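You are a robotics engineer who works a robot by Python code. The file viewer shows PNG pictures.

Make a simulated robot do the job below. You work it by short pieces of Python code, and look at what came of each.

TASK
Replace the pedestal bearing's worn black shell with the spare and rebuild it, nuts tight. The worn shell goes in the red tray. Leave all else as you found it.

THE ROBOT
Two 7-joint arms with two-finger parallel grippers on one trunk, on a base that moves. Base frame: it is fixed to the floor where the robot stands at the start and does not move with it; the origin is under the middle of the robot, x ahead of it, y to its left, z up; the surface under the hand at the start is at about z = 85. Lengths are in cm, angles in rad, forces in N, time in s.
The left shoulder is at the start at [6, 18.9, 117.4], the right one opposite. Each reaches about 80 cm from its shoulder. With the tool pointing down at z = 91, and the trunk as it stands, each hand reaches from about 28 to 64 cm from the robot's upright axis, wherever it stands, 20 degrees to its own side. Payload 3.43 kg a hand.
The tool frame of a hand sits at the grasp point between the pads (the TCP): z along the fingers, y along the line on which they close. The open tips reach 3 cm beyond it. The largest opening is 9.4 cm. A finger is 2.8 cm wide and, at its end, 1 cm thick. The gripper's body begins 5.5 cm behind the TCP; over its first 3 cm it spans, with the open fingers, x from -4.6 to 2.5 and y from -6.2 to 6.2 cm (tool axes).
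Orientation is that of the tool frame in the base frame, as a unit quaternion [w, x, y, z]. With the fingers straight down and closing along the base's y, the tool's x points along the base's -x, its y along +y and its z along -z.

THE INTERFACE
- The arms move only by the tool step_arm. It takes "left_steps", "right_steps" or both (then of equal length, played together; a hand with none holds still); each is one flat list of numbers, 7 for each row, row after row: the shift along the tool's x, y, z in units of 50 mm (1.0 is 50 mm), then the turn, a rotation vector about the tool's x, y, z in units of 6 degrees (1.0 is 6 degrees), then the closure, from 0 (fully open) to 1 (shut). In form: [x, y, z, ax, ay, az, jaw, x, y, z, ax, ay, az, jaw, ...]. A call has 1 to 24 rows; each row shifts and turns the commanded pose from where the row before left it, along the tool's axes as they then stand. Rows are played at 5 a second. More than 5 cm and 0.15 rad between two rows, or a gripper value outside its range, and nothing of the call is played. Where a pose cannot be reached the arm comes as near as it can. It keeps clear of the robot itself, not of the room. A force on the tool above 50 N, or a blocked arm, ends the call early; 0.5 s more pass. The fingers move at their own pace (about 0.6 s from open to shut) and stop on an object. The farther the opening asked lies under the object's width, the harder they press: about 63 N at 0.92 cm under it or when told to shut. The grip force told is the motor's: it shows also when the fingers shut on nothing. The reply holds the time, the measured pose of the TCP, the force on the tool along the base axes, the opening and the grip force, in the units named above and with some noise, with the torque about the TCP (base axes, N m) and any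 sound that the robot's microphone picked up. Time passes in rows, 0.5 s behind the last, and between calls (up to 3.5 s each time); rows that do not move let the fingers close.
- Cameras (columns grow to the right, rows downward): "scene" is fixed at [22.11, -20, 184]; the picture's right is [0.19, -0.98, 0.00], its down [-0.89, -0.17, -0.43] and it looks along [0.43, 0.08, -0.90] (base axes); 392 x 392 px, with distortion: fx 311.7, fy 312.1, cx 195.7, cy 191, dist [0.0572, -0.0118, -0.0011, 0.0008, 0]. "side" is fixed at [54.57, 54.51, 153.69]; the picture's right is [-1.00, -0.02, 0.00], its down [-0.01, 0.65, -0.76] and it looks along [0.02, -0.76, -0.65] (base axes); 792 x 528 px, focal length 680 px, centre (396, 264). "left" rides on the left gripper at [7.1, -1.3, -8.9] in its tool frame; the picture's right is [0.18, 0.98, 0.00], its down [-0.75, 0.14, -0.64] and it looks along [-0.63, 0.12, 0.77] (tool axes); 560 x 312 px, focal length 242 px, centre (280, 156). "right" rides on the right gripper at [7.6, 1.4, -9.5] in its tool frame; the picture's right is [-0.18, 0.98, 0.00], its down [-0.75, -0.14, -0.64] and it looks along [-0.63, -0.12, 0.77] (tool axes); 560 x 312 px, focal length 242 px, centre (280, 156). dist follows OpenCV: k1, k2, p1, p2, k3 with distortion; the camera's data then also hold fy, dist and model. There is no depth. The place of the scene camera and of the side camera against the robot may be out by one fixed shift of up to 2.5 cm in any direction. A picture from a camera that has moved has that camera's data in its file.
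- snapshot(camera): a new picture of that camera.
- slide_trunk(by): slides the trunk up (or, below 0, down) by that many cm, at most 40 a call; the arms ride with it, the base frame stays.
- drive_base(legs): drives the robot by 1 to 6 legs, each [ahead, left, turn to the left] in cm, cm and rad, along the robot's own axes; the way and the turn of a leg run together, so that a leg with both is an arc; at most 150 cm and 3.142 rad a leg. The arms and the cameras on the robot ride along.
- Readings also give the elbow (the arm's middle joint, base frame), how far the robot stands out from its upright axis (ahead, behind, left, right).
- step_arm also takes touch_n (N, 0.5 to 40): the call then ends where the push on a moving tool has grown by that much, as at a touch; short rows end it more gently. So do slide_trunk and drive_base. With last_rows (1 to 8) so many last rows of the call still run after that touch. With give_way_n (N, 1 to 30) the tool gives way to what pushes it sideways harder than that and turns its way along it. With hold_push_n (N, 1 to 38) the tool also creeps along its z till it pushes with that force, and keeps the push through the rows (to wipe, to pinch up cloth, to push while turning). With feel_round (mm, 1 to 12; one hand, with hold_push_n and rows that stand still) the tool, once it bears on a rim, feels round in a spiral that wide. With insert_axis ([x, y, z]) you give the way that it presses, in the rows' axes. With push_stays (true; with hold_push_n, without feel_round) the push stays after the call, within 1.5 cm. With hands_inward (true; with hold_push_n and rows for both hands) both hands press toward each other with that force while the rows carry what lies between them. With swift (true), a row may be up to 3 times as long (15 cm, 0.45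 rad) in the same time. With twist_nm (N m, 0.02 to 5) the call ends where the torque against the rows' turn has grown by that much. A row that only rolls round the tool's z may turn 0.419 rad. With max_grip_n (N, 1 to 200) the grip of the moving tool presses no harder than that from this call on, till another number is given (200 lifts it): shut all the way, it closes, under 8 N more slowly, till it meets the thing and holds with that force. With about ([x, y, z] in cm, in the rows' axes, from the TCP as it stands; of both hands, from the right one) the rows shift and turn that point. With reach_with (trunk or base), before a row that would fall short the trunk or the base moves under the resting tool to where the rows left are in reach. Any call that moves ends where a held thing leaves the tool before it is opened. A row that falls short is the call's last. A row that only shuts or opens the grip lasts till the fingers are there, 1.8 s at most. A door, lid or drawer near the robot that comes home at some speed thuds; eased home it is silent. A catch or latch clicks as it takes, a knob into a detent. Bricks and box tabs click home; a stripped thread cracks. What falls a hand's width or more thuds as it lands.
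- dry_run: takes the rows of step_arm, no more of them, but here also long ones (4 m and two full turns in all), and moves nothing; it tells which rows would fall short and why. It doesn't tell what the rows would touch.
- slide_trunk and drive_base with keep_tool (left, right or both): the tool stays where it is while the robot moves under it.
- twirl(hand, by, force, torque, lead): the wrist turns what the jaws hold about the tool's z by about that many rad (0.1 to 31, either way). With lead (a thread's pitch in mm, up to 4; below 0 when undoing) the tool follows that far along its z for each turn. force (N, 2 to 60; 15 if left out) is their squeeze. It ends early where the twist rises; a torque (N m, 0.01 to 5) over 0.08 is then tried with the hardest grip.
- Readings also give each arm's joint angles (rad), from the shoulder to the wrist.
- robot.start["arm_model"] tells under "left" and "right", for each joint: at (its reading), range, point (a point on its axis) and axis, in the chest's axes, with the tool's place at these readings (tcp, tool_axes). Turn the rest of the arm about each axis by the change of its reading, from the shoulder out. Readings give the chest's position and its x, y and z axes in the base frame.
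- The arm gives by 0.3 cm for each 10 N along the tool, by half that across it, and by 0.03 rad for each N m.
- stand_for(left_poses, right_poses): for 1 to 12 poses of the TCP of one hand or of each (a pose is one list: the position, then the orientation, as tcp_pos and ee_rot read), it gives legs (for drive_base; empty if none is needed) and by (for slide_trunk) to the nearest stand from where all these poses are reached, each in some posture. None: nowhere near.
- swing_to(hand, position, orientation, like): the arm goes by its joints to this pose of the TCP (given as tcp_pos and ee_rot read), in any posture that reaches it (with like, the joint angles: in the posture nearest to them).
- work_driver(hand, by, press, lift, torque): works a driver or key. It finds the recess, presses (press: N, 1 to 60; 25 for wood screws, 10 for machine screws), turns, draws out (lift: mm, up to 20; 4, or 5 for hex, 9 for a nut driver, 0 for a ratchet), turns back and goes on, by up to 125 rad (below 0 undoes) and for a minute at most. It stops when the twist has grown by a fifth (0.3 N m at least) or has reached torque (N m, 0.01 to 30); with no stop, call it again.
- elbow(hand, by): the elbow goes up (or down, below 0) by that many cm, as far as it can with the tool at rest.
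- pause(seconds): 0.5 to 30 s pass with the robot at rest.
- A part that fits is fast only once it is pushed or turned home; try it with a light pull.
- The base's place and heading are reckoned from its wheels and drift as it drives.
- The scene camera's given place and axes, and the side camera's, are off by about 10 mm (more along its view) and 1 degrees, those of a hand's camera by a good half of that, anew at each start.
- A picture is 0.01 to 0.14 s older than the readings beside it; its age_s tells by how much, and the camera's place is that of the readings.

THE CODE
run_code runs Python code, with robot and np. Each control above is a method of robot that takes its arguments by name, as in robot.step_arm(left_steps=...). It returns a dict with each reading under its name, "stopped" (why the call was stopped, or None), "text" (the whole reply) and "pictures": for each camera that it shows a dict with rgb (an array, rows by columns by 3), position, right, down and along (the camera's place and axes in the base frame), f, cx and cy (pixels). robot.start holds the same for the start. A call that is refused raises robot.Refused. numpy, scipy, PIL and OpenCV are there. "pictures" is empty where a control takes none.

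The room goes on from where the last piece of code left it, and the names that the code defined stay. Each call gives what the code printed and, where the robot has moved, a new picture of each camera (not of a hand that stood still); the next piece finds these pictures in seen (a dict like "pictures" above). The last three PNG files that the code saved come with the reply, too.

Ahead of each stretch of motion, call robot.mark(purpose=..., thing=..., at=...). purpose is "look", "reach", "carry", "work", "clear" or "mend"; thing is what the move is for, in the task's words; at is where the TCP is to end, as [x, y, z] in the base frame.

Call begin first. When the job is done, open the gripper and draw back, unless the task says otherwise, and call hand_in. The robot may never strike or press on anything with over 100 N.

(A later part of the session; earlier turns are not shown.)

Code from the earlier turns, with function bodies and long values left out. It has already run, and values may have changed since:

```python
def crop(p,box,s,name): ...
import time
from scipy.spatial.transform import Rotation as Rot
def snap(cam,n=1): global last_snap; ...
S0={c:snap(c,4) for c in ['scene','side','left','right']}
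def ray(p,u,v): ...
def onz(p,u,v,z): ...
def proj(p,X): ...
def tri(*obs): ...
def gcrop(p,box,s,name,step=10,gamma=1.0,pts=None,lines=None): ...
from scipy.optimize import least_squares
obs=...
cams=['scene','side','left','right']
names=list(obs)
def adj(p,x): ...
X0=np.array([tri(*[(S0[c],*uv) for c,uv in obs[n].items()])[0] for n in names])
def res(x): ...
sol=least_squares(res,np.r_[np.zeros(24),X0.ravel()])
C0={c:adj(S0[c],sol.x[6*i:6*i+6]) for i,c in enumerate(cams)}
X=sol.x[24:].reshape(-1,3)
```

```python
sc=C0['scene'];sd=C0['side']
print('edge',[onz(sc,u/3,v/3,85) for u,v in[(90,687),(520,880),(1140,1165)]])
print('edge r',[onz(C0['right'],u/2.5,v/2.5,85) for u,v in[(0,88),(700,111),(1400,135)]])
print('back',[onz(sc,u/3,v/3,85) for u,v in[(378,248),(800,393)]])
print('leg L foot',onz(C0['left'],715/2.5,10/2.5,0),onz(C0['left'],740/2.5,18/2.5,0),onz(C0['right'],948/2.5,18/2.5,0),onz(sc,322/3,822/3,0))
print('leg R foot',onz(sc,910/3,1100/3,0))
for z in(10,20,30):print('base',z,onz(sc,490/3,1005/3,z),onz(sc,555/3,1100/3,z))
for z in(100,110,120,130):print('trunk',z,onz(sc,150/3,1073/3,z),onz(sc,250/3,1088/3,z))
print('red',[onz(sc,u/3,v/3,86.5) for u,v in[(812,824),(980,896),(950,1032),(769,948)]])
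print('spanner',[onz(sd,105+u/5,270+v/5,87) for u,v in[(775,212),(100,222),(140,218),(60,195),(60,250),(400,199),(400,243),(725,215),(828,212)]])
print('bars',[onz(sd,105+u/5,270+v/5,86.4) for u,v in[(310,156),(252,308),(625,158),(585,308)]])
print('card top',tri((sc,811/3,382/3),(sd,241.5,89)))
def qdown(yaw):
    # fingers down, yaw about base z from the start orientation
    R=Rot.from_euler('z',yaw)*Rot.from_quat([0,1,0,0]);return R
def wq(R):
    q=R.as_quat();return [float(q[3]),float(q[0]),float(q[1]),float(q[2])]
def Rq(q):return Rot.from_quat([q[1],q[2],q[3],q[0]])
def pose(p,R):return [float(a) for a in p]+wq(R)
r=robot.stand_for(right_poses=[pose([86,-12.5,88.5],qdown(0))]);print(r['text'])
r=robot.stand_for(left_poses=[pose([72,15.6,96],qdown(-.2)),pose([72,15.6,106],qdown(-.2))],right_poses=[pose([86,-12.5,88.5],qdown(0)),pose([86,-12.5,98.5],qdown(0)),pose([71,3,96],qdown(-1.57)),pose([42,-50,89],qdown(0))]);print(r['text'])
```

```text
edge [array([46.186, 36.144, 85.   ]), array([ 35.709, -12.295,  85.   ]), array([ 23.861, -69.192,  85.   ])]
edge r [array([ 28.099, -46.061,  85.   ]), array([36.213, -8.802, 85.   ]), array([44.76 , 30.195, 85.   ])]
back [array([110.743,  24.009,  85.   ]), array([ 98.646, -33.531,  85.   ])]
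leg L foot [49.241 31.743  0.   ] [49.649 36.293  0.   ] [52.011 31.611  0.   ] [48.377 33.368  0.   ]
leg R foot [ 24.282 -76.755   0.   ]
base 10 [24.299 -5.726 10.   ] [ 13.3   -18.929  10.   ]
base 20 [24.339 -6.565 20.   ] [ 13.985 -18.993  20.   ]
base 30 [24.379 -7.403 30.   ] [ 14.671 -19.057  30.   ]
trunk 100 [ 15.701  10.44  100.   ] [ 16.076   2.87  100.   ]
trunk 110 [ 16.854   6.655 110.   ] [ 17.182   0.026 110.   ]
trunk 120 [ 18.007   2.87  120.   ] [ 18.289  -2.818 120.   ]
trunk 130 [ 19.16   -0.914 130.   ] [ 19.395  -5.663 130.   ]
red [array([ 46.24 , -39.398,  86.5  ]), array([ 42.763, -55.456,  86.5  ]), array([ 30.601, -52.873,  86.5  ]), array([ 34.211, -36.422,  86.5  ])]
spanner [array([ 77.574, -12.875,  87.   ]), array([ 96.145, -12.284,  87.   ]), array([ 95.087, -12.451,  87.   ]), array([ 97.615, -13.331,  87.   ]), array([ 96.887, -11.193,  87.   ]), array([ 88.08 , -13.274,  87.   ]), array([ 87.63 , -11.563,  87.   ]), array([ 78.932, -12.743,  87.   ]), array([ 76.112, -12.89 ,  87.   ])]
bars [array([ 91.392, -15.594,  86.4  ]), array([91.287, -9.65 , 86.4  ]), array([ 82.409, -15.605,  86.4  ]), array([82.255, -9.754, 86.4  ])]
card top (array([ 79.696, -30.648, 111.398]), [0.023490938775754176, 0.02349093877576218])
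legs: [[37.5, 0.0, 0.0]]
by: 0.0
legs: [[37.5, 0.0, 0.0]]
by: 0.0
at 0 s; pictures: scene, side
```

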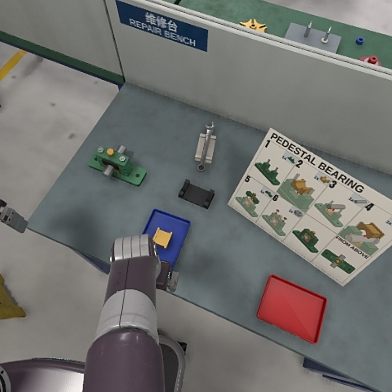

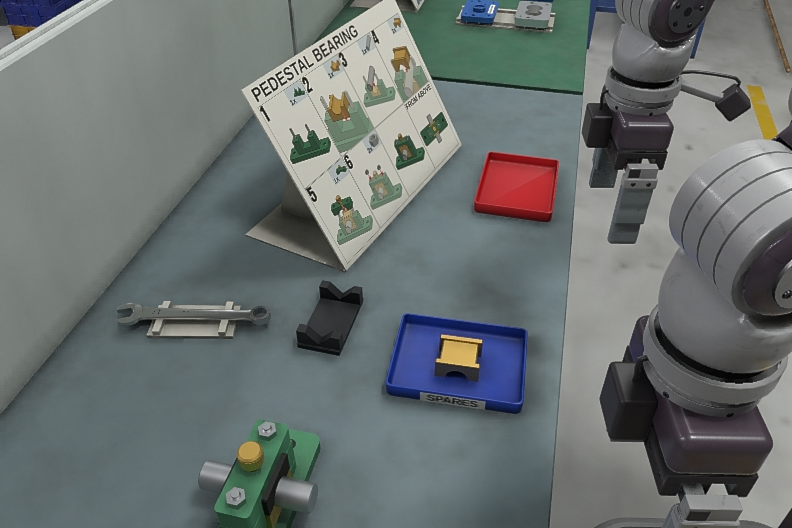

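```python
st=dict(robot.start)
def cur(h): return np.array(st[h+'_tcp_pos'],float),Rq(st[h+'_ee_rot'])
def row(p0,R0,p1,R1,jaw):
    d=R0.inv().apply(np.array(p1)-p0)/5.; a=(R0.inv()*R1).as_rotvec()/np.radians(6)
    return [float(v) for v in d]+[float(v) for v in a]+[float(jaw)]
def dry(h,poses):
    p,R=cur(h);rows=[]
    for p1,R1 in poses:
        rows+=row(p,R,p1,R1,0);p,R=np.array(p1,float),R1
    return robot.dry_run(**{h+'_steps':rows})
def inst(stand,p,R):
    x,y,th,dz=stand;Z=Rot.from_euler('z',-np.radians(th))
    return Z.apply(np.array(p)-[x,y,dz]),Z*R
D=np.radians
stand=(24,4,10,8)
for h,nm,p,R in[('right','spanner',[86.5,-12.5,88.8],qdown(0)),('right','spanner up',[86,-12.5,100],qdown(0)),
  ('right','shell',[72.1,15.6,95],qdown(D(78))),('right','shell up',[72.1,15.6,104],qdown(D(78))),
  ('right','spare',[50.6,-5.5,89.6],qdown(D(-9))),('right','spare up',[50.6,-5.5,100],qdown(D(-9))),('right','red',[38.5,-46,90],qdown(D(-12))),
  ('left','spare',[50.6,-5.5,89.6],qdown(D(-9)))]:
    r=dry(h,[inst(stand,p,R)]);print(h,nm,r['text'])
gcrop(S0['side'],(570,60,770,260),5,'a.png')
```

```text
right spanner every row is in reach
right spanner up every row is in reach
right shell every row is in reach
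right shell up every row is in reach
right spare every row is in reach
right spare up right hand would fall short: row 1 (row 1: the arm would meet the robot's body; short by 3.0 cm and 0.052 rad; the last pose is in reach with the trunk moved by -10.0 cm; with reach_with the robot looks for a place from which the rows are in reach)
right red every row is in reach
left spare left hand would fall short: row 1 (row 1: the arm would meet the other arm; short by 19.2 cm and 0.122 rad; the last pose is in reach with the trunk moved by 15.0 cm; with reach_with the robot looks for a place from which the rows are in reach)
at 0 s; pictures: scene, side, a.png
```

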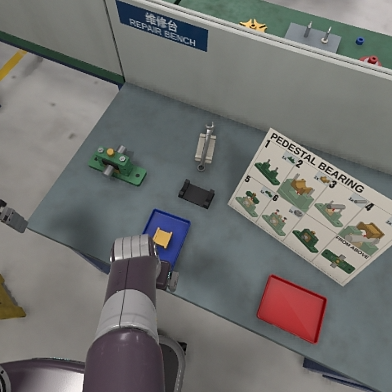

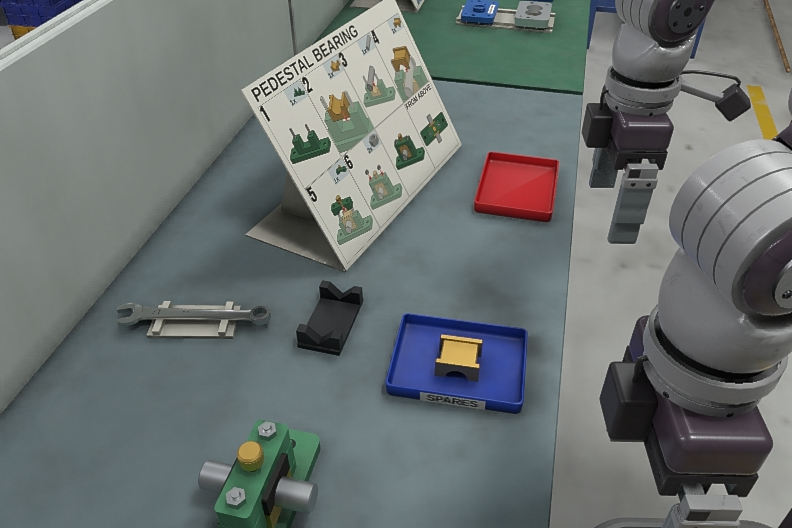

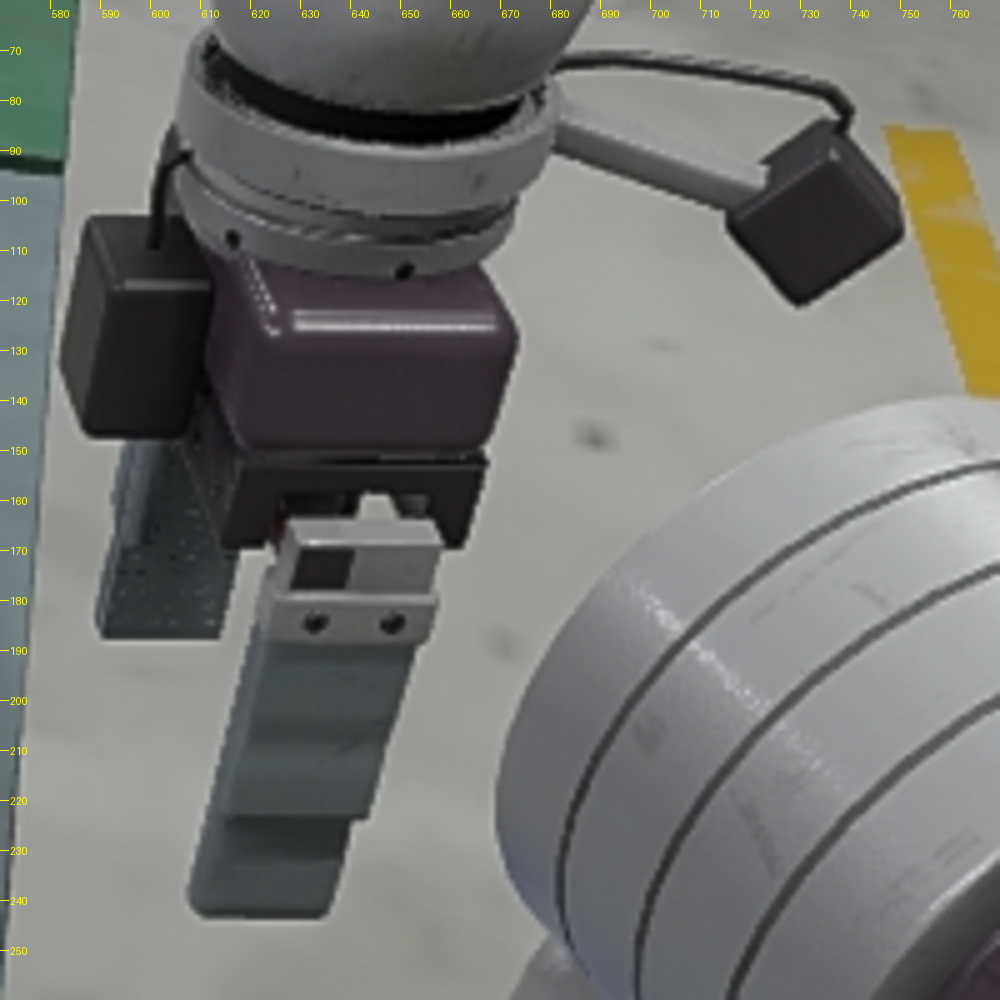

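```python
nb=np.array([np.cos(D(-12.1)),np.sin(D(-12.1)),0]);lb=np.array([-nb[1],nb[0],0]);ez=np.array([0,0,1.])
Bc=np.array([72.15,15.64,0]);NL=Bc+3.93*lb;NR=Bc-3.93*lb
def dirv(a):return np.array([np.cos(D(a)),np.sin(D(a)),0])
stand=(24,4,10,8)
def T(h,L):
    r=dry(h,[inst(stand,np.array(p,float),R) for p,R in L]);print(h,r['text'])
T('right',[([86.8,-12.5,88.6],qdown(0)),([86.8,-12.5,96],qdown(0)),([74,0,102],qdown(D(80))),(NR+9.3*dirv(165)+100*ez,qdown(D(165))),(NR+9.3*dirv(200)+97*ez,qdown(D(200)))])
T('right',[([38.5,-46,98],qdown(D(0))),([48,-25,98],qdown(D(90))),([50.6,-5.5,98],qdown(D(171))),([50.6,-5.5,89.6],qdown(D(171))),([52,-4,98],qdown(D(171))),([72.1,15.6,104],qdown(D(78)))])
T('right',[([50.6,-5.5,89.6],qdown(D(-9))),([50.6,-5.5,93],qdown(D(-9))),([50.6,-5.5,95],qdown(D(-9)))])
for tilt in(30,40,50):
    Rh=Rot.from_rotvec(-nb*D(tilt))*qdown(D(-102.1));print(Rh.apply([0,0,1]))
    T('left',[(Bc+13*lb+98*ez,Rh),(Bc+10*lb+88.5*ez,Rh)])
T('left',[(NL+106*ez,qdown(D(-12))),(NL+97*ez,qdown(D(-12)))])
```

```text
right every row is in reach
right every row is in reach
right right hand would fall short: row 3 (row 3: the arm would meet the robot's body; short by 1.0 cm and 0.0 rad; the last pose is in reach with the trunk moved by 5.0 cm; with reach_with the robot looks for a place from which the rows are in reach)
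[-0.105 -0.489 -0.866]
left left hand would fall short: row 1, 2 (row 1: joint 6 at its end (1 is at the shoulder); short by 3.5 cm and 0.227 rad; another posture of the arm reaches the last pose; with reach_with the robot looks for a place from which the rows are in reach)
[-0.135 -0.629 -0.766]
left left hand would fall short: row 1, 2 (row 1: joint 6 at its end (1 is at the shoulder); short by 7.7 cm and 0.524 rad; another posture of the arm reaches the last pose; with reach_with the robot looks for a place from which the rows are in reach)
[-0.161 -0.749 -0.643]
left left hand would fall short: row 1, 2 (row 1: joint 6 at its end (1 is at the shoulder); short by 10.7 cm and 0.733 rad; another posture of the arm reaches the last pose; with reach_with the robot looks for a place from which the rows are in reach)
left every row is in reach
at 0 s; pictures: scene, side
```

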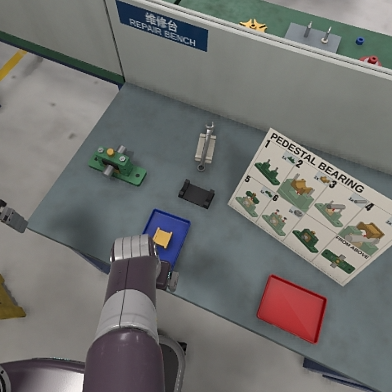

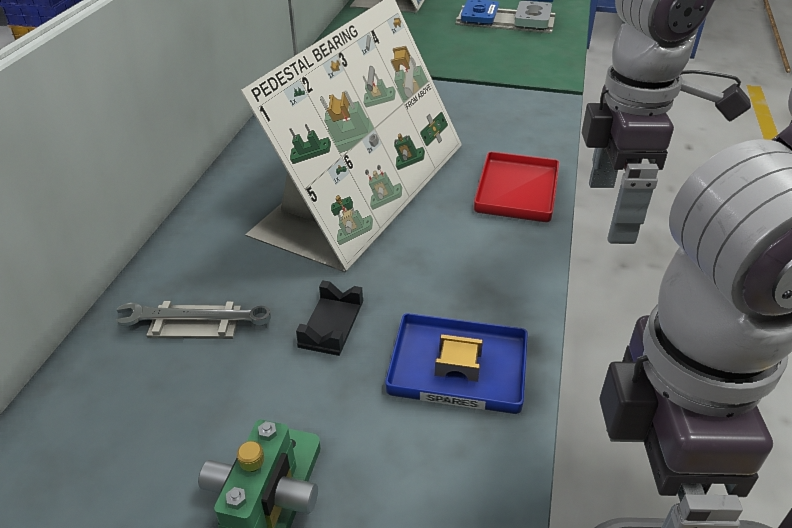

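```python
for stand in[(24,4,10,12),(25,3,8,13),(25,3,8,16)]:
  print(stand)
  T('right',[([86.8,-12.5,88.3],qdown(0)),([86.8,-12.5,98],qdown(0)),([74,0,102],qdown(D(80))),(NR+9.3*dirv(165)+100*ez,qdown(D(165))),(NR+9.3*dirv(200)+97*ez,qdown(D(200)))])
  T('right',[([38.5,-46,89.5],qdown(D(0))),([50.6,-5.5,97],qdown(D(-9))),([50.6,-5.5,89.6],qdown(D(-9))),([52,-4,98],qdown(D(-9))),([72.1,15.6,104],qdown(D(78)))])
  for tilt in(12,18,24):
    Rh=Rot.from_rotvec(-nb*D(tilt))*qdown(D(-102.1))
    T('left',[(Bc+13*lb+96*ez,Rh),(Bc+10.3*lb+88.5*ez,Rh)])
```

```text
(24, 4, 10, 12)
right every row is in reach
right every row is in reach
left every row is in reach
left every row is in reach
left every row is in reach
(25, 3, 8, 13)
right every row is in reach
right right hand would fall short: row 1, 2, 3, 4, 5 (row 1: the arm would meet the robot's body; short by 37.4 cm and 0.087 rad; another posture of the arm reaches the last pose; with reach_with the robot looks for a place from which the rows are in reach)
left every row is in reach
left every row is in reach
left every row is in reach
(25, 3, 8, 16)
right every row is in reach
right right hand would fall short: row 1, 2, 3, 4, 5 (row 1: the arm would meet the robot's body; short by 40.6 cm and 0.087 rad; another posture of the arm reaches the last pose; with reach_with the robot looks for a place from which the rows are in reach)
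left every row is in reach
left every row is in reach
left every row is in reach
at 0 s; pictures: scene, side
```

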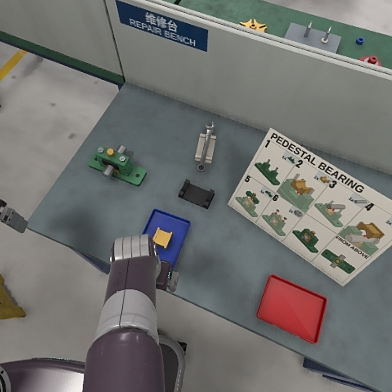

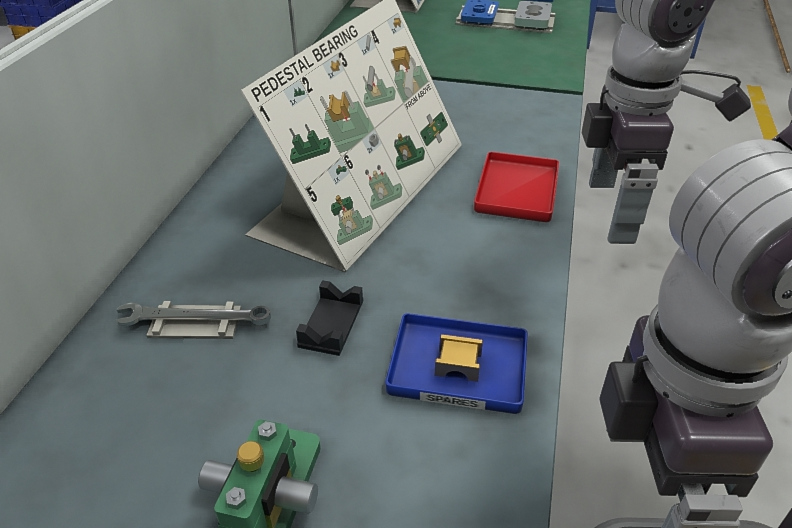

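```python
def upd(r,show=True,hands=('left','right')):
    global st
    st.update({k:v for k,v in r.items() if k not in('pictures',)})
    if show:
        print('t',r.get('time'),'stopped:',r.get('stopped'))
        for h in hands:
            R=Rq(st[h+'_ee_rot']);x=R.apply([-1,0,0]);z=R.apply([0,0,1])
            print(' ',h,np.array(st[h+'_tcp_pos']),'yaw %.1f'%np.degrees(np.arctan2(x[1],x[0])),'z',z[:2],'F',st[h+'_force'],'T',st[h+'_wrist_torque'],'open',st[h+'_opening'],'grip',st[h+'_gripper_force'])
        known=('time','left_','right_','trunk travel','robot x','stands out','chest')
        for l in r['text'].split('\n'):
            if not l.startswith(known):print('  >',l)
    return r
robot.mark(purpose='reach',thing='spanner',at=[86.8,-12.5,88.6])
upd(robot.slide_trunk(by=12))
a=Rot.from_euler('z',-D(5)).apply([24,3.9,0])
r=upd(robot.drive_base(legs=[[float(a[0]),float(a[1]),float(D(10))]]))
print(r['text'])
```

```text
t 2.0 stopped: None
  left [ 39.97  28.22 125.35] yaw -0.0 z [-0.004 -0.002] F [-0.2, -0.6, 0.2] T [-0.01, 0.0, -0.02] open 9.38 grip 0.1
  right [ 33.99  -8.61 122.96] yaw 0.1 z [ 0.    -0.002] F [0.1, 0.0, 0.4] T [-0.02, -0.02, -0.01] open 9.42 grip 0.0
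t 4.5 stopped: None
  left [ 58.45  38.6  125.29] yaw 10.2 z [-0.002 -0.   ] F [-0.4, 0.0, 0.2] T [0.03, 0.0, -0.01] open 9.38 grip 0.2
  right [ 59.2    1.25 123.09] yaw 10.2 z [-0.002 -0.   ] F [-0.1, 0.0, -0.3] T [0.01, -0.01, 0.01] open 9.42 grip 0.1
time: 4.5
left_tcp_pos: [58.45, 38.6, 125.29]
left_ee_rot: [-0.001, -0.089, 0.996, 0.0]
left_force: [-0.4, 0.0, 0.2]
left_wrist_torque: [0.03, 0.0, -0.01]
left_opening: 9.38
left_gripper_force: 0.2
left_joint angles: [0.267, 0.127, 0.236, 1.827, 0.0, 0.953, -0.269]
left_elbow: [36.6, 27.92, 158.74]
right_tcp_pos: [59.2, 1.25, 123.09]
right_ee_rot: [-0.001, -0.089, 0.996, 0.0]
right_force: [-0.1, 0.0, -0.3]
right_wrist_torque: [0.01, -0.01, 0.01]
right_opening: 9.42
right_gripper_force: 0.1
right_joint angles: [-0.353, 0.024, 0.223, 2.084, 0.0, 0.81, 0.353]
right_elbow: [40.01, -10.04, 159.93]
trunk travel left (down, up): [-86.6, 12.4]
robot x, y, heading: [24.38, 4.05, 0.177]
stands out: [44.7, 24.1, 34.4, 27.2]
chest position: [24.45, 3.71, 129.39]
chest axes: [[0.9843, 0.1767, -0.0014], [-0.1767, 0.9843, -0.0004], [0.0013, 0.0007, 1.0]]
at 4 s; pictures: scene, right, left, side
```

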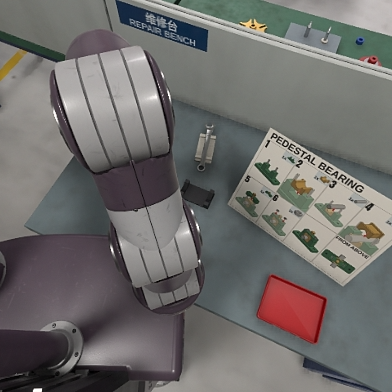

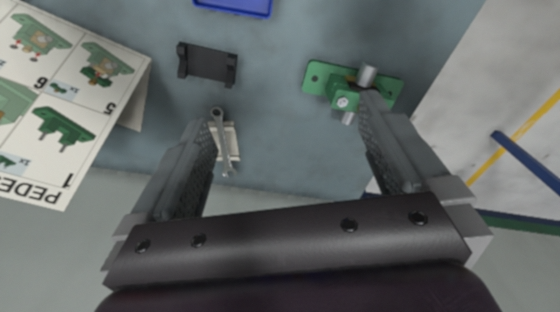

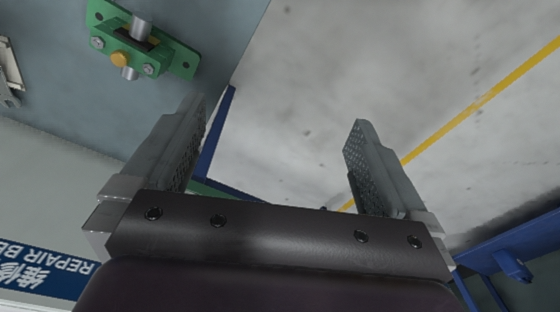

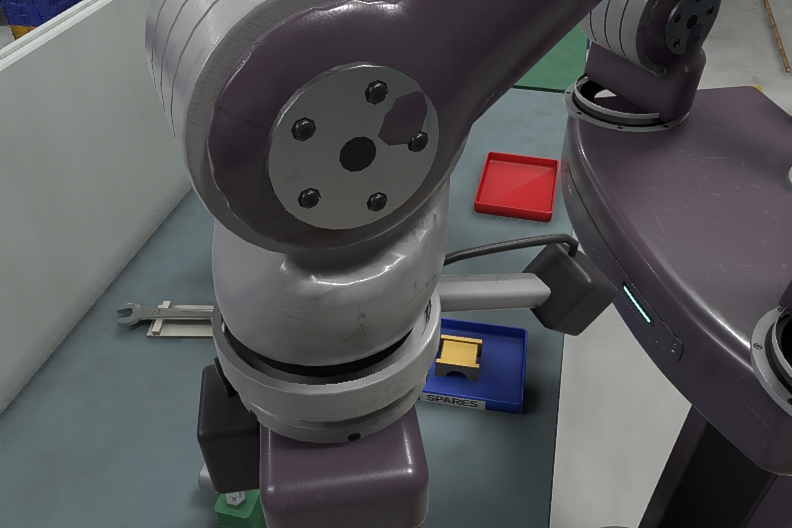

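```python
t0=time.time()
for i in range(6):
    r=robot.snapshot(camera='right');p=r['pictures']['right'];print(p['position'],p['along'],p['age_s'],list(r.keys()))
print(time.time()-t0)
```

```text
[ 51.54   1.35 132.57] [ 0.64  -0.006 -0.768] 0.038 ['stopped', 'text', 'taken', 'pictures']
[ 51.54   1.35 132.57] [ 0.64  -0.006 -0.768] 0.038 ['stopped', 'text', 'taken', 'pictures']
[ 51.54   1.35 132.57] [ 0.64  -0.006 -0.768] 0.038 ['stopped', 'text', 'taken', 'pictures']
[ 51.54   1.35 132.57] [ 0.64  -0.006 -0.768] 0.038 ['stopped', 'text', 'taken', 'pictures']
[ 51.54   1.35 132.57] [ 0.64  -0.006 -0.768] 0.038 ['stopped', 'text', 'taken', 'pictures']
[ 51.54   1.35 132.57] [ 0.64  -0.006 -0.768] 0.038 ['stopped', 'text', 'taken', 'pictures']
2.0976908206939697
at 4 s; pictures: none, as the robot has not moved
```

```python
def campose_in_tool(p,pos,R):
    M=np.stack([p['right'],p['down'],p['along']],1)
    return R.inv().apply(p['position']-pos),R.inv()*Rot.from_matrix(M)
CT={}
for h in('left','right'):
    CT[h]=campose_in_tool(robot.start['pictures'][h],np.array(robot.start[h+'_tcp_pos']),Rq(robot.start[h+'_ee_rot']))
    print(h,CT[h][0],CT[h][1].as_rotvec())
    c=campose_in_tool(seen[h],*cur(h));print(h,c[0],c[1].as_rotvec())
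V={}
def look(name,cams=('left','right','side'),n=3,first=True):
    rs=[dict(st)] if first else [];ims={c:[] for c in cams}
    if first:
        for c in cams: ims[c].append(snap(c))
    while len(rs)<n:
        r=upd(robot.pause(seconds=0.5),False);rs.append(dict(st))
        for c in cams: ims[c].append(snap(c))
    out={'raw':rs}
    for h in('left','right'):
        out[h+'_p']=np.mean([r[h+'_tcp_pos'] for r in rs],0)
        out[h+'_R']=Rot.concatenate([Rq(r[h+'_ee_rot']) for r in rs]).mean()
        out[h+'_open']=np.mean([r[h+'_opening'] for r in rs])
    for c in cams:
        p=dict(ims[c][-1]);p['rgb']=np.clip(np.mean([q['rgb'] for q in ims[c]],0)+.5,0,255).astype(np.uint8);out[c]=p
    V[name]=out;return out
o=look('v1',('left','right'),n=4)
for r in o['raw']:print(r['time'],r['right_tcp_pos'],r['right_ee_rot'],r['right_joint angles'],r['left_tcp_pos'],r['left_ee_rot'],r['chest position'])
gcrop(o['right'],(130,30,410,185),5,'a.png')
gcrop(o['left'],(70,0,210,90),9,'b.png')
```

```text
left [ 7.018 -1.31  -9.036] [-0.582 -0.484  1.326]
left [ 7.245 -1.48  -8.996] [-0.578 -0.483  1.325]
right [ 7.648  1.485 -9.525] [-0.504 -0.607  1.678]
right [ 7.54   1.458 -9.465] [-0.505 -0.61   1.677]
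4.5 [59.2, 1.25, 123.09] [-0.001, -0.089, 0.996, 0.0] [-0.353, 0.024, 0.223, 2.084, 0.0, 0.81, 0.353] [58.45, 38.6, 125.29] [-0.001, -0.089, 0.996, 0.0] [24.45, 3.71, 129.39]
5.0 [59.23, 1.27, 123.08] [-0.001, -0.089, 0.996, 0.0] [-0.353, 0.026, 0.223, 2.082, 0.0, 0.81, 0.353] [58.48, 38.61, 125.27] [-0.001, -0.089, 0.996, -0.001] [24.43, 3.71, 129.39]
5.5 [59.18, 1.26, 123.1] [-0.001, -0.089, 0.996, 0.0] [-0.353, 0.026, 0.223, 2.082, 0.0, 0.81, 0.353] [58.44, 38.6, 125.29] [-0.001, -0.089, 0.996, 0.0] [24.34, 3.79, 129.44]
6.0 [59.18, 1.25, 123.1] [-0.001, -0.089, 0.996, 0.0] [-0.353, 0.026, 0.223, 2.082, 0.0, 0.81, 0.353] [58.43, 38.6, 125.29] [-0.001, -0.089, 0.996, 0.0] [24.34, 3.79, 129.44]
at 6 s; pictures: scene, side, a.png, b.png
```

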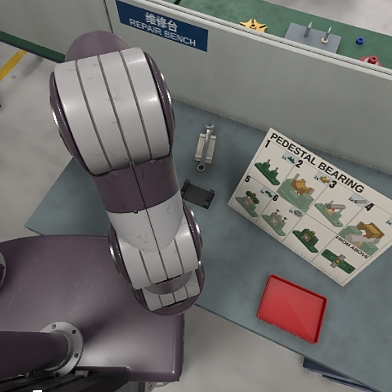

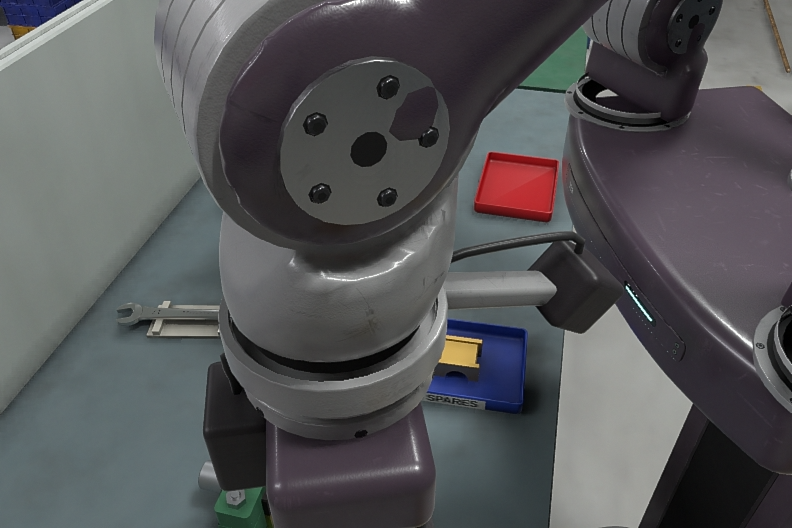

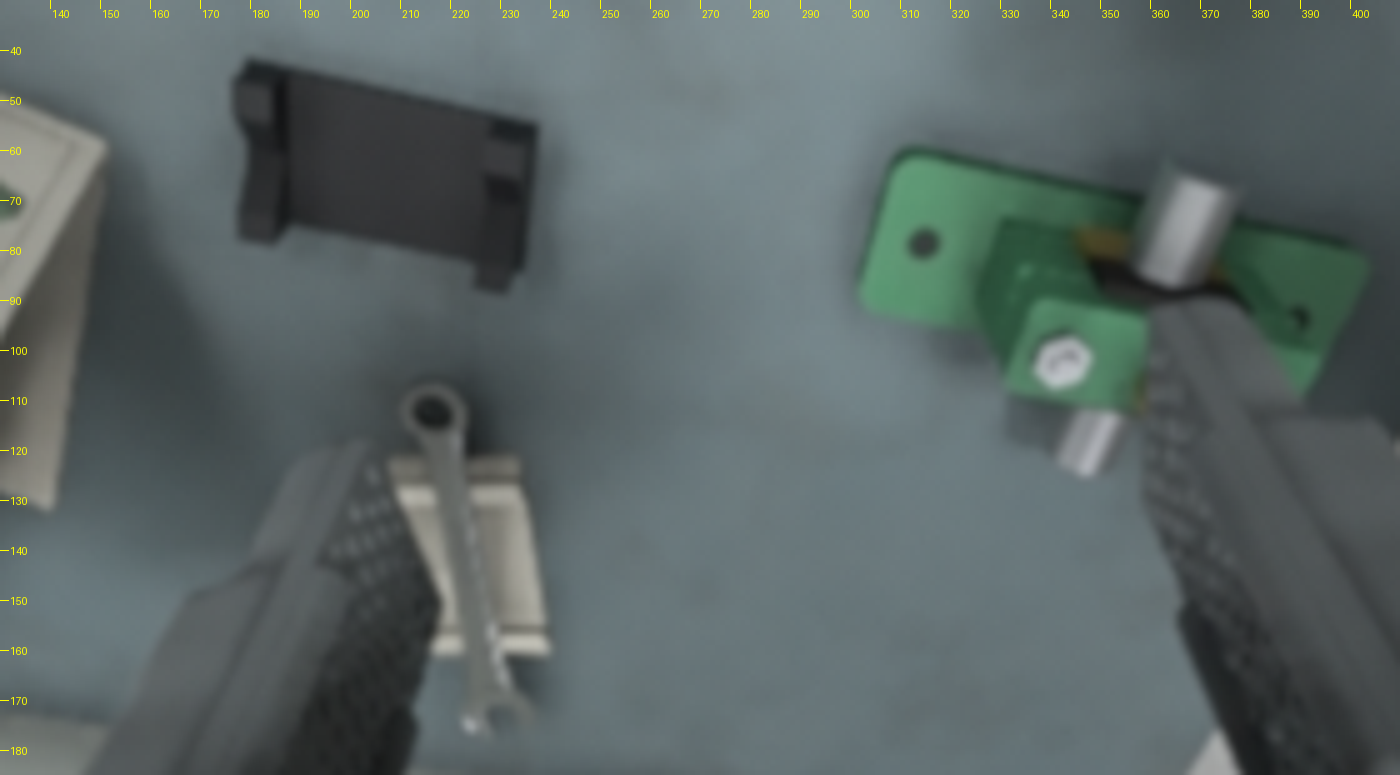

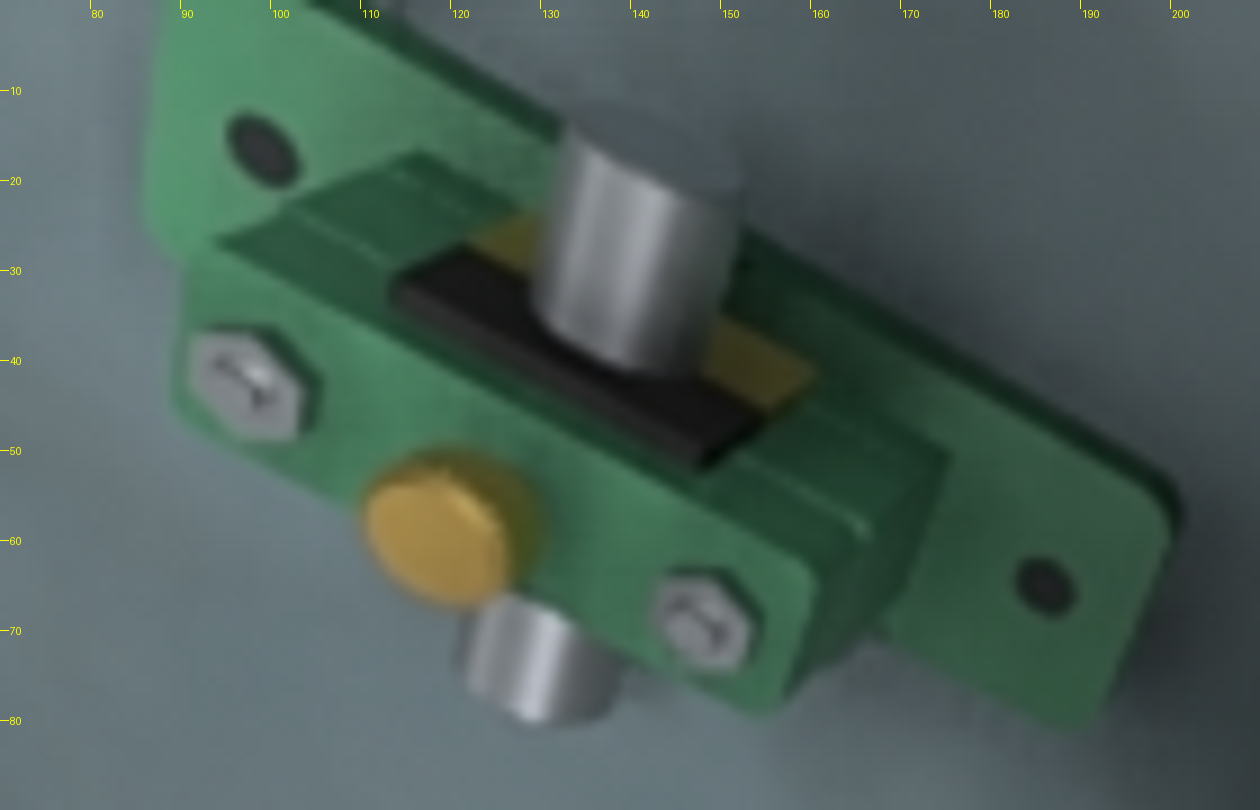

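```python
for a,b in[(S0['left'],S0['right']),(V['v1']['left'],V['v1']['right'])]:
    d=a['position']-b['position'];print(a['position'],b['position'],np.linalg.norm(d[:2]),d[2],np.degrees(np.arctan2(d[1],d[0])))
    for p in(a,b):print(np.round(p['right'],5).tolist(),np.round(p['along'],5).tolist(),np.degrees(np.arctan2(p['right'][1],p['right'][0])))
```

```text
[ 32.79  26.78 122.32] [ 26.29  -7.16 120.6 ] 34.55681698304981 1.7199999999999989 79.15830864804711
[-0.1833, 0.9831, 0.0002] [0.6315, 0.1179, -0.7664] 100.56158346570365
[0.183, 0.9831, 0.0005] [0.6311, -0.117, -0.7668] 79.45531427940577
[ 51.57  35.86 134.3 ] [ 51.52   1.35 132.57] 34.51003622136609 1.7300000000000182 89.91698675829947
[-0.3553, 0.9347, -0.0014] [0.5989, 0.2265, -0.7682] 110.81289705492416
[0.0082, 1.0, -0.0008] [0.6407, -0.0058, -0.7678] 89.53018513792104
at 6 s; pictures: none, as the robot has not moved
```

```python
from scipy.spatial.transform import Slerp
from scipy.interpolate import PchipInterpolator
cmd={h:[V['v1'][h+'_p'].copy(),qdown(D(10.15)),0.0] for h in('left','right')}
def jaw(op):return float(np.clip(1-op/9.4,0,1))
def dense(h,wps):
    Ps=[cmd[h][0]]+[np.array(w[0],float) for w in wps];Rs=[cmd[h][1]]+[w[1] for w in wps]
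    s=[0]
    for i in range(1,len(Ps)):
        s.append(s[-1]+max(np.linalg.norm(Ps[i]-Ps[i-1])/4.0,(Rs[i-1].inv()*Rs[i]).magnitude()/0.135,1e-4))
    s=np.array(s)
    return s,PchipInterpolator(s,np.array(Ps)),Slerp(s,Rot.concatenate(Rs))
def plan(h,wps,n,j=None,ease=0.5,jf=0.7):
    s,fp,fr=dense(h,wps);u=np.arange(1,n+1)/n;u=u-ease*np.sin(2*np.pi*u)/(2*np.pi)
    j0=cmd[h][2];j=j0 if j is None else j
    return [(fp(min(x,1)*s[-1]),fr(min(x,1)*s[-1]),j0+(j-j0)*min(1,(i+1)/n/jf)) for i,x in enumerate(u)]
def torows(h,L):
    p,R=cmd[h][:2];rows=[]
    for p1,R1,j in L:rows+=row(p,R,p1,R1,j);p,R=np.array(p1,float),R1
    return rows
LOG=[]
def play(Ls,show=True,**kw):
    n=len(next(iter(Ls.values())))
    for i in range(0,n,24):
        part={h:L[i:i+24] for h,L in Ls.items()}
        r=robot.step_arm(**{h+'_steps':torows(h,L) for h,L in part.items()},**kw)
        for h,L in part.items():cmd[h]=[np.array(L[-1][0],float),L[-1][1],L[-1][2]]
        if r['stopped']:break
    upd(r,show,hands=list(Ls))
    for h in Ls:
        p,R=cur(h);e=p-cmd[h][0];er=(R*cmd[h][1].inv()).as_rotvec();LOG.append((h,cmd[h][0].copy(),cmd[h][1],dict(st)))
        if show:print('   meas-cmd',h,e,er)
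    return r
def move(left=None,right=None,jl=None,jr=None,n=None,ease=0.5,check=True,show=True,**kw):
    W={h:w for h,w in(('left',left),('right',right)) if w is not None};J={'left':jl,'right':jr}
    if n is None:n=max(2,int(np.ceil(max(dense(h,w)[0][-1] for h,w in W.items())*(1+ease))))
    Ls={h:plan(h,w,n,J[h],ease) for h,w in W.items()}
    if check:
        k=int(np.ceil(n/24))
        t=robot.dry_run(**{h+'_steps':torows(h,L[::-1][::k][::-1]) for h,L in Ls.items()})['text']
        if 'every row is in reach' not in t: print('DRY:',t);raise RuntimeError('not in reach')
    return play(Ls,show,**kw)
def view(name,cams=('left','right','side')):
    o=look(name,cams,n=1)
    for h in('left','right'):o[h+'_cmd']=(cmd[h][0].copy(),cmd[h][1])
    return o
Rpark=Rot.from_rotvec(-dirv(45)*D(20))*qdown(D(-45));print(Rpark.apply([0,0,1]))
robot.mark(purpose='reach',thing='spanner',at=[86.8,-12.5,88.6])
r=move(left=[([58,37,106],Rpark)],right=[([79,-11.8,100],qdown(0))],jr=jaw(6.5))
```

```text
[ 0.242 -0.242 -0.94 ]
t 9.9 stopped: None
  left [ 57.91  36.62 106.31] yaw -44.8 z [ 0.244 -0.241] F [-0.2, -0.3, 0.2] T [0.0, 0.0, -0.01] open 9.38 grip 0.0
  right [ 79.18 -11.96  99.91] yaw -0.2 z [-0.006  0.002] F [0.4, 0.3, 0.4] T [0.01, 0.0, 0.01] open 6.49 grip 0.0
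  > left joints allow a turn about the tool's z of: [1.047, -5.585]
  > right joints allow a turn about the tool's z of: [2.967, -2.967]
   meas-cmd left [-0.09 -0.38  0.31] [-0.    -0.001  0.004]
   meas-cmd right [ 0.18 -0.16 -0.09] [ 0.002  0.006 -0.004]
at 10 s; pictures: scene, right, left, side
```

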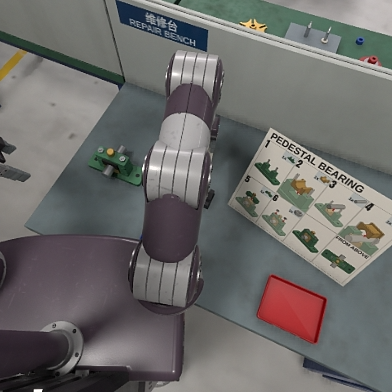

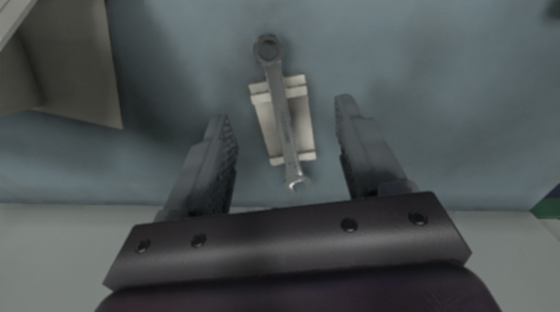

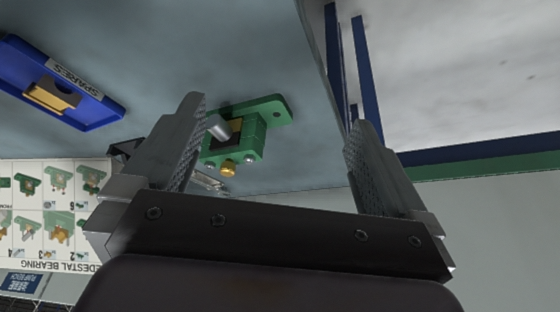

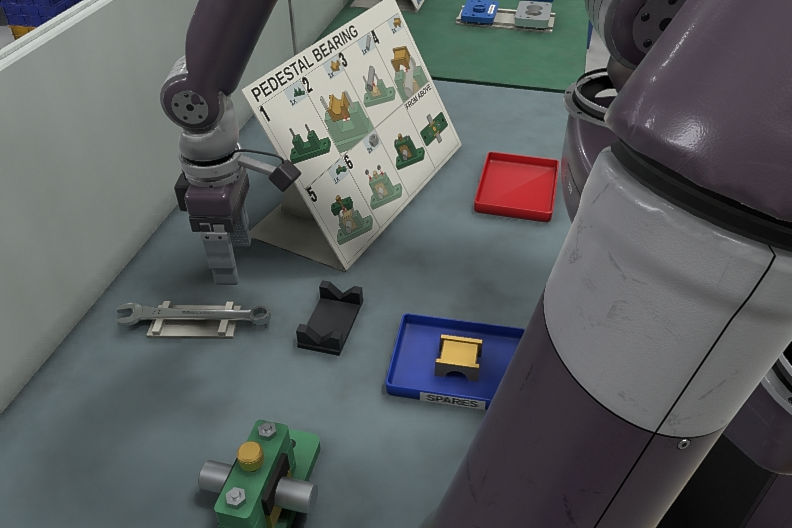

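```python
print(r['text'])
o=view('v2')
for h in('left','right'):
    c=campose_in_tool(o[h],*cur(h));print(h,c[0],c[1].as_rotvec())
gcrop(o['right'],(200,25,365,200),6,'a.png',gamma=0.7)
gcrop(o['left'],(170,85,305,200),8,'b.png',gamma=0.8)
gcrop(o['side'],(105,215,285,345),7,'c.png')
```

```text
time: 9.9
left_tcp_pos: [57.91, 36.62, 106.31]
left_ee_rot: [0.161, 0.375, 0.91, -0.066]
left_force: [-0.2, -0.3, 0.2]
left_wrist_torque: [0.0, 0.0, -0.01]
left_opening: 9.38
left_gripper_force: 0.0
left_joint angles: [0.438, 0.202, 0.866, 1.707, 0.881, 0.456, -2.215]
left_elbow: [42.11, 33.99, 149.46]
right_tcp_pos: [79.18, -11.96, 99.91]
right_ee_rot: [-0.003, 0.002, 1.0, 0.001]
right_force: [0.4, 0.3, 0.4]
right_wrist_torque: [0.01, 0.0, 0.01]
right_opening: 6.49
right_gripper_force: 0.0
right_joint angles: [0.138, 0.894, 0.305, 1.396, 0.005, 0.548, 0.037]
right_elbow: [61.84, -12.84, 142.09]
left joints allow a turn about the tool's z of: [1.047, -5.585]
right joints allow a turn about the tool's z of: [2.967, -2.967]
trunk travel left (down, up): [-86.6, 12.4]
robot x, y, heading: [24.36, 4.05, 0.177]
stands out: [56.0, 24.1, 37.6, 30.3]
chest position: [24.37, 3.7, 129.33]
chest axes: [[0.9843, 0.1766, -0.0017], [-0.1766, 0.9843, -0.0001], [0.0016, 0.0004, 1.0]]
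left [ 7.167 -1.162 -8.919] [-0.581 -0.484  1.325]
right [ 7.843  1.428 -9.53 ] [-0.505 -0.609  1.674]
at 10 s; pictures: a.png, b.png, c.png
```

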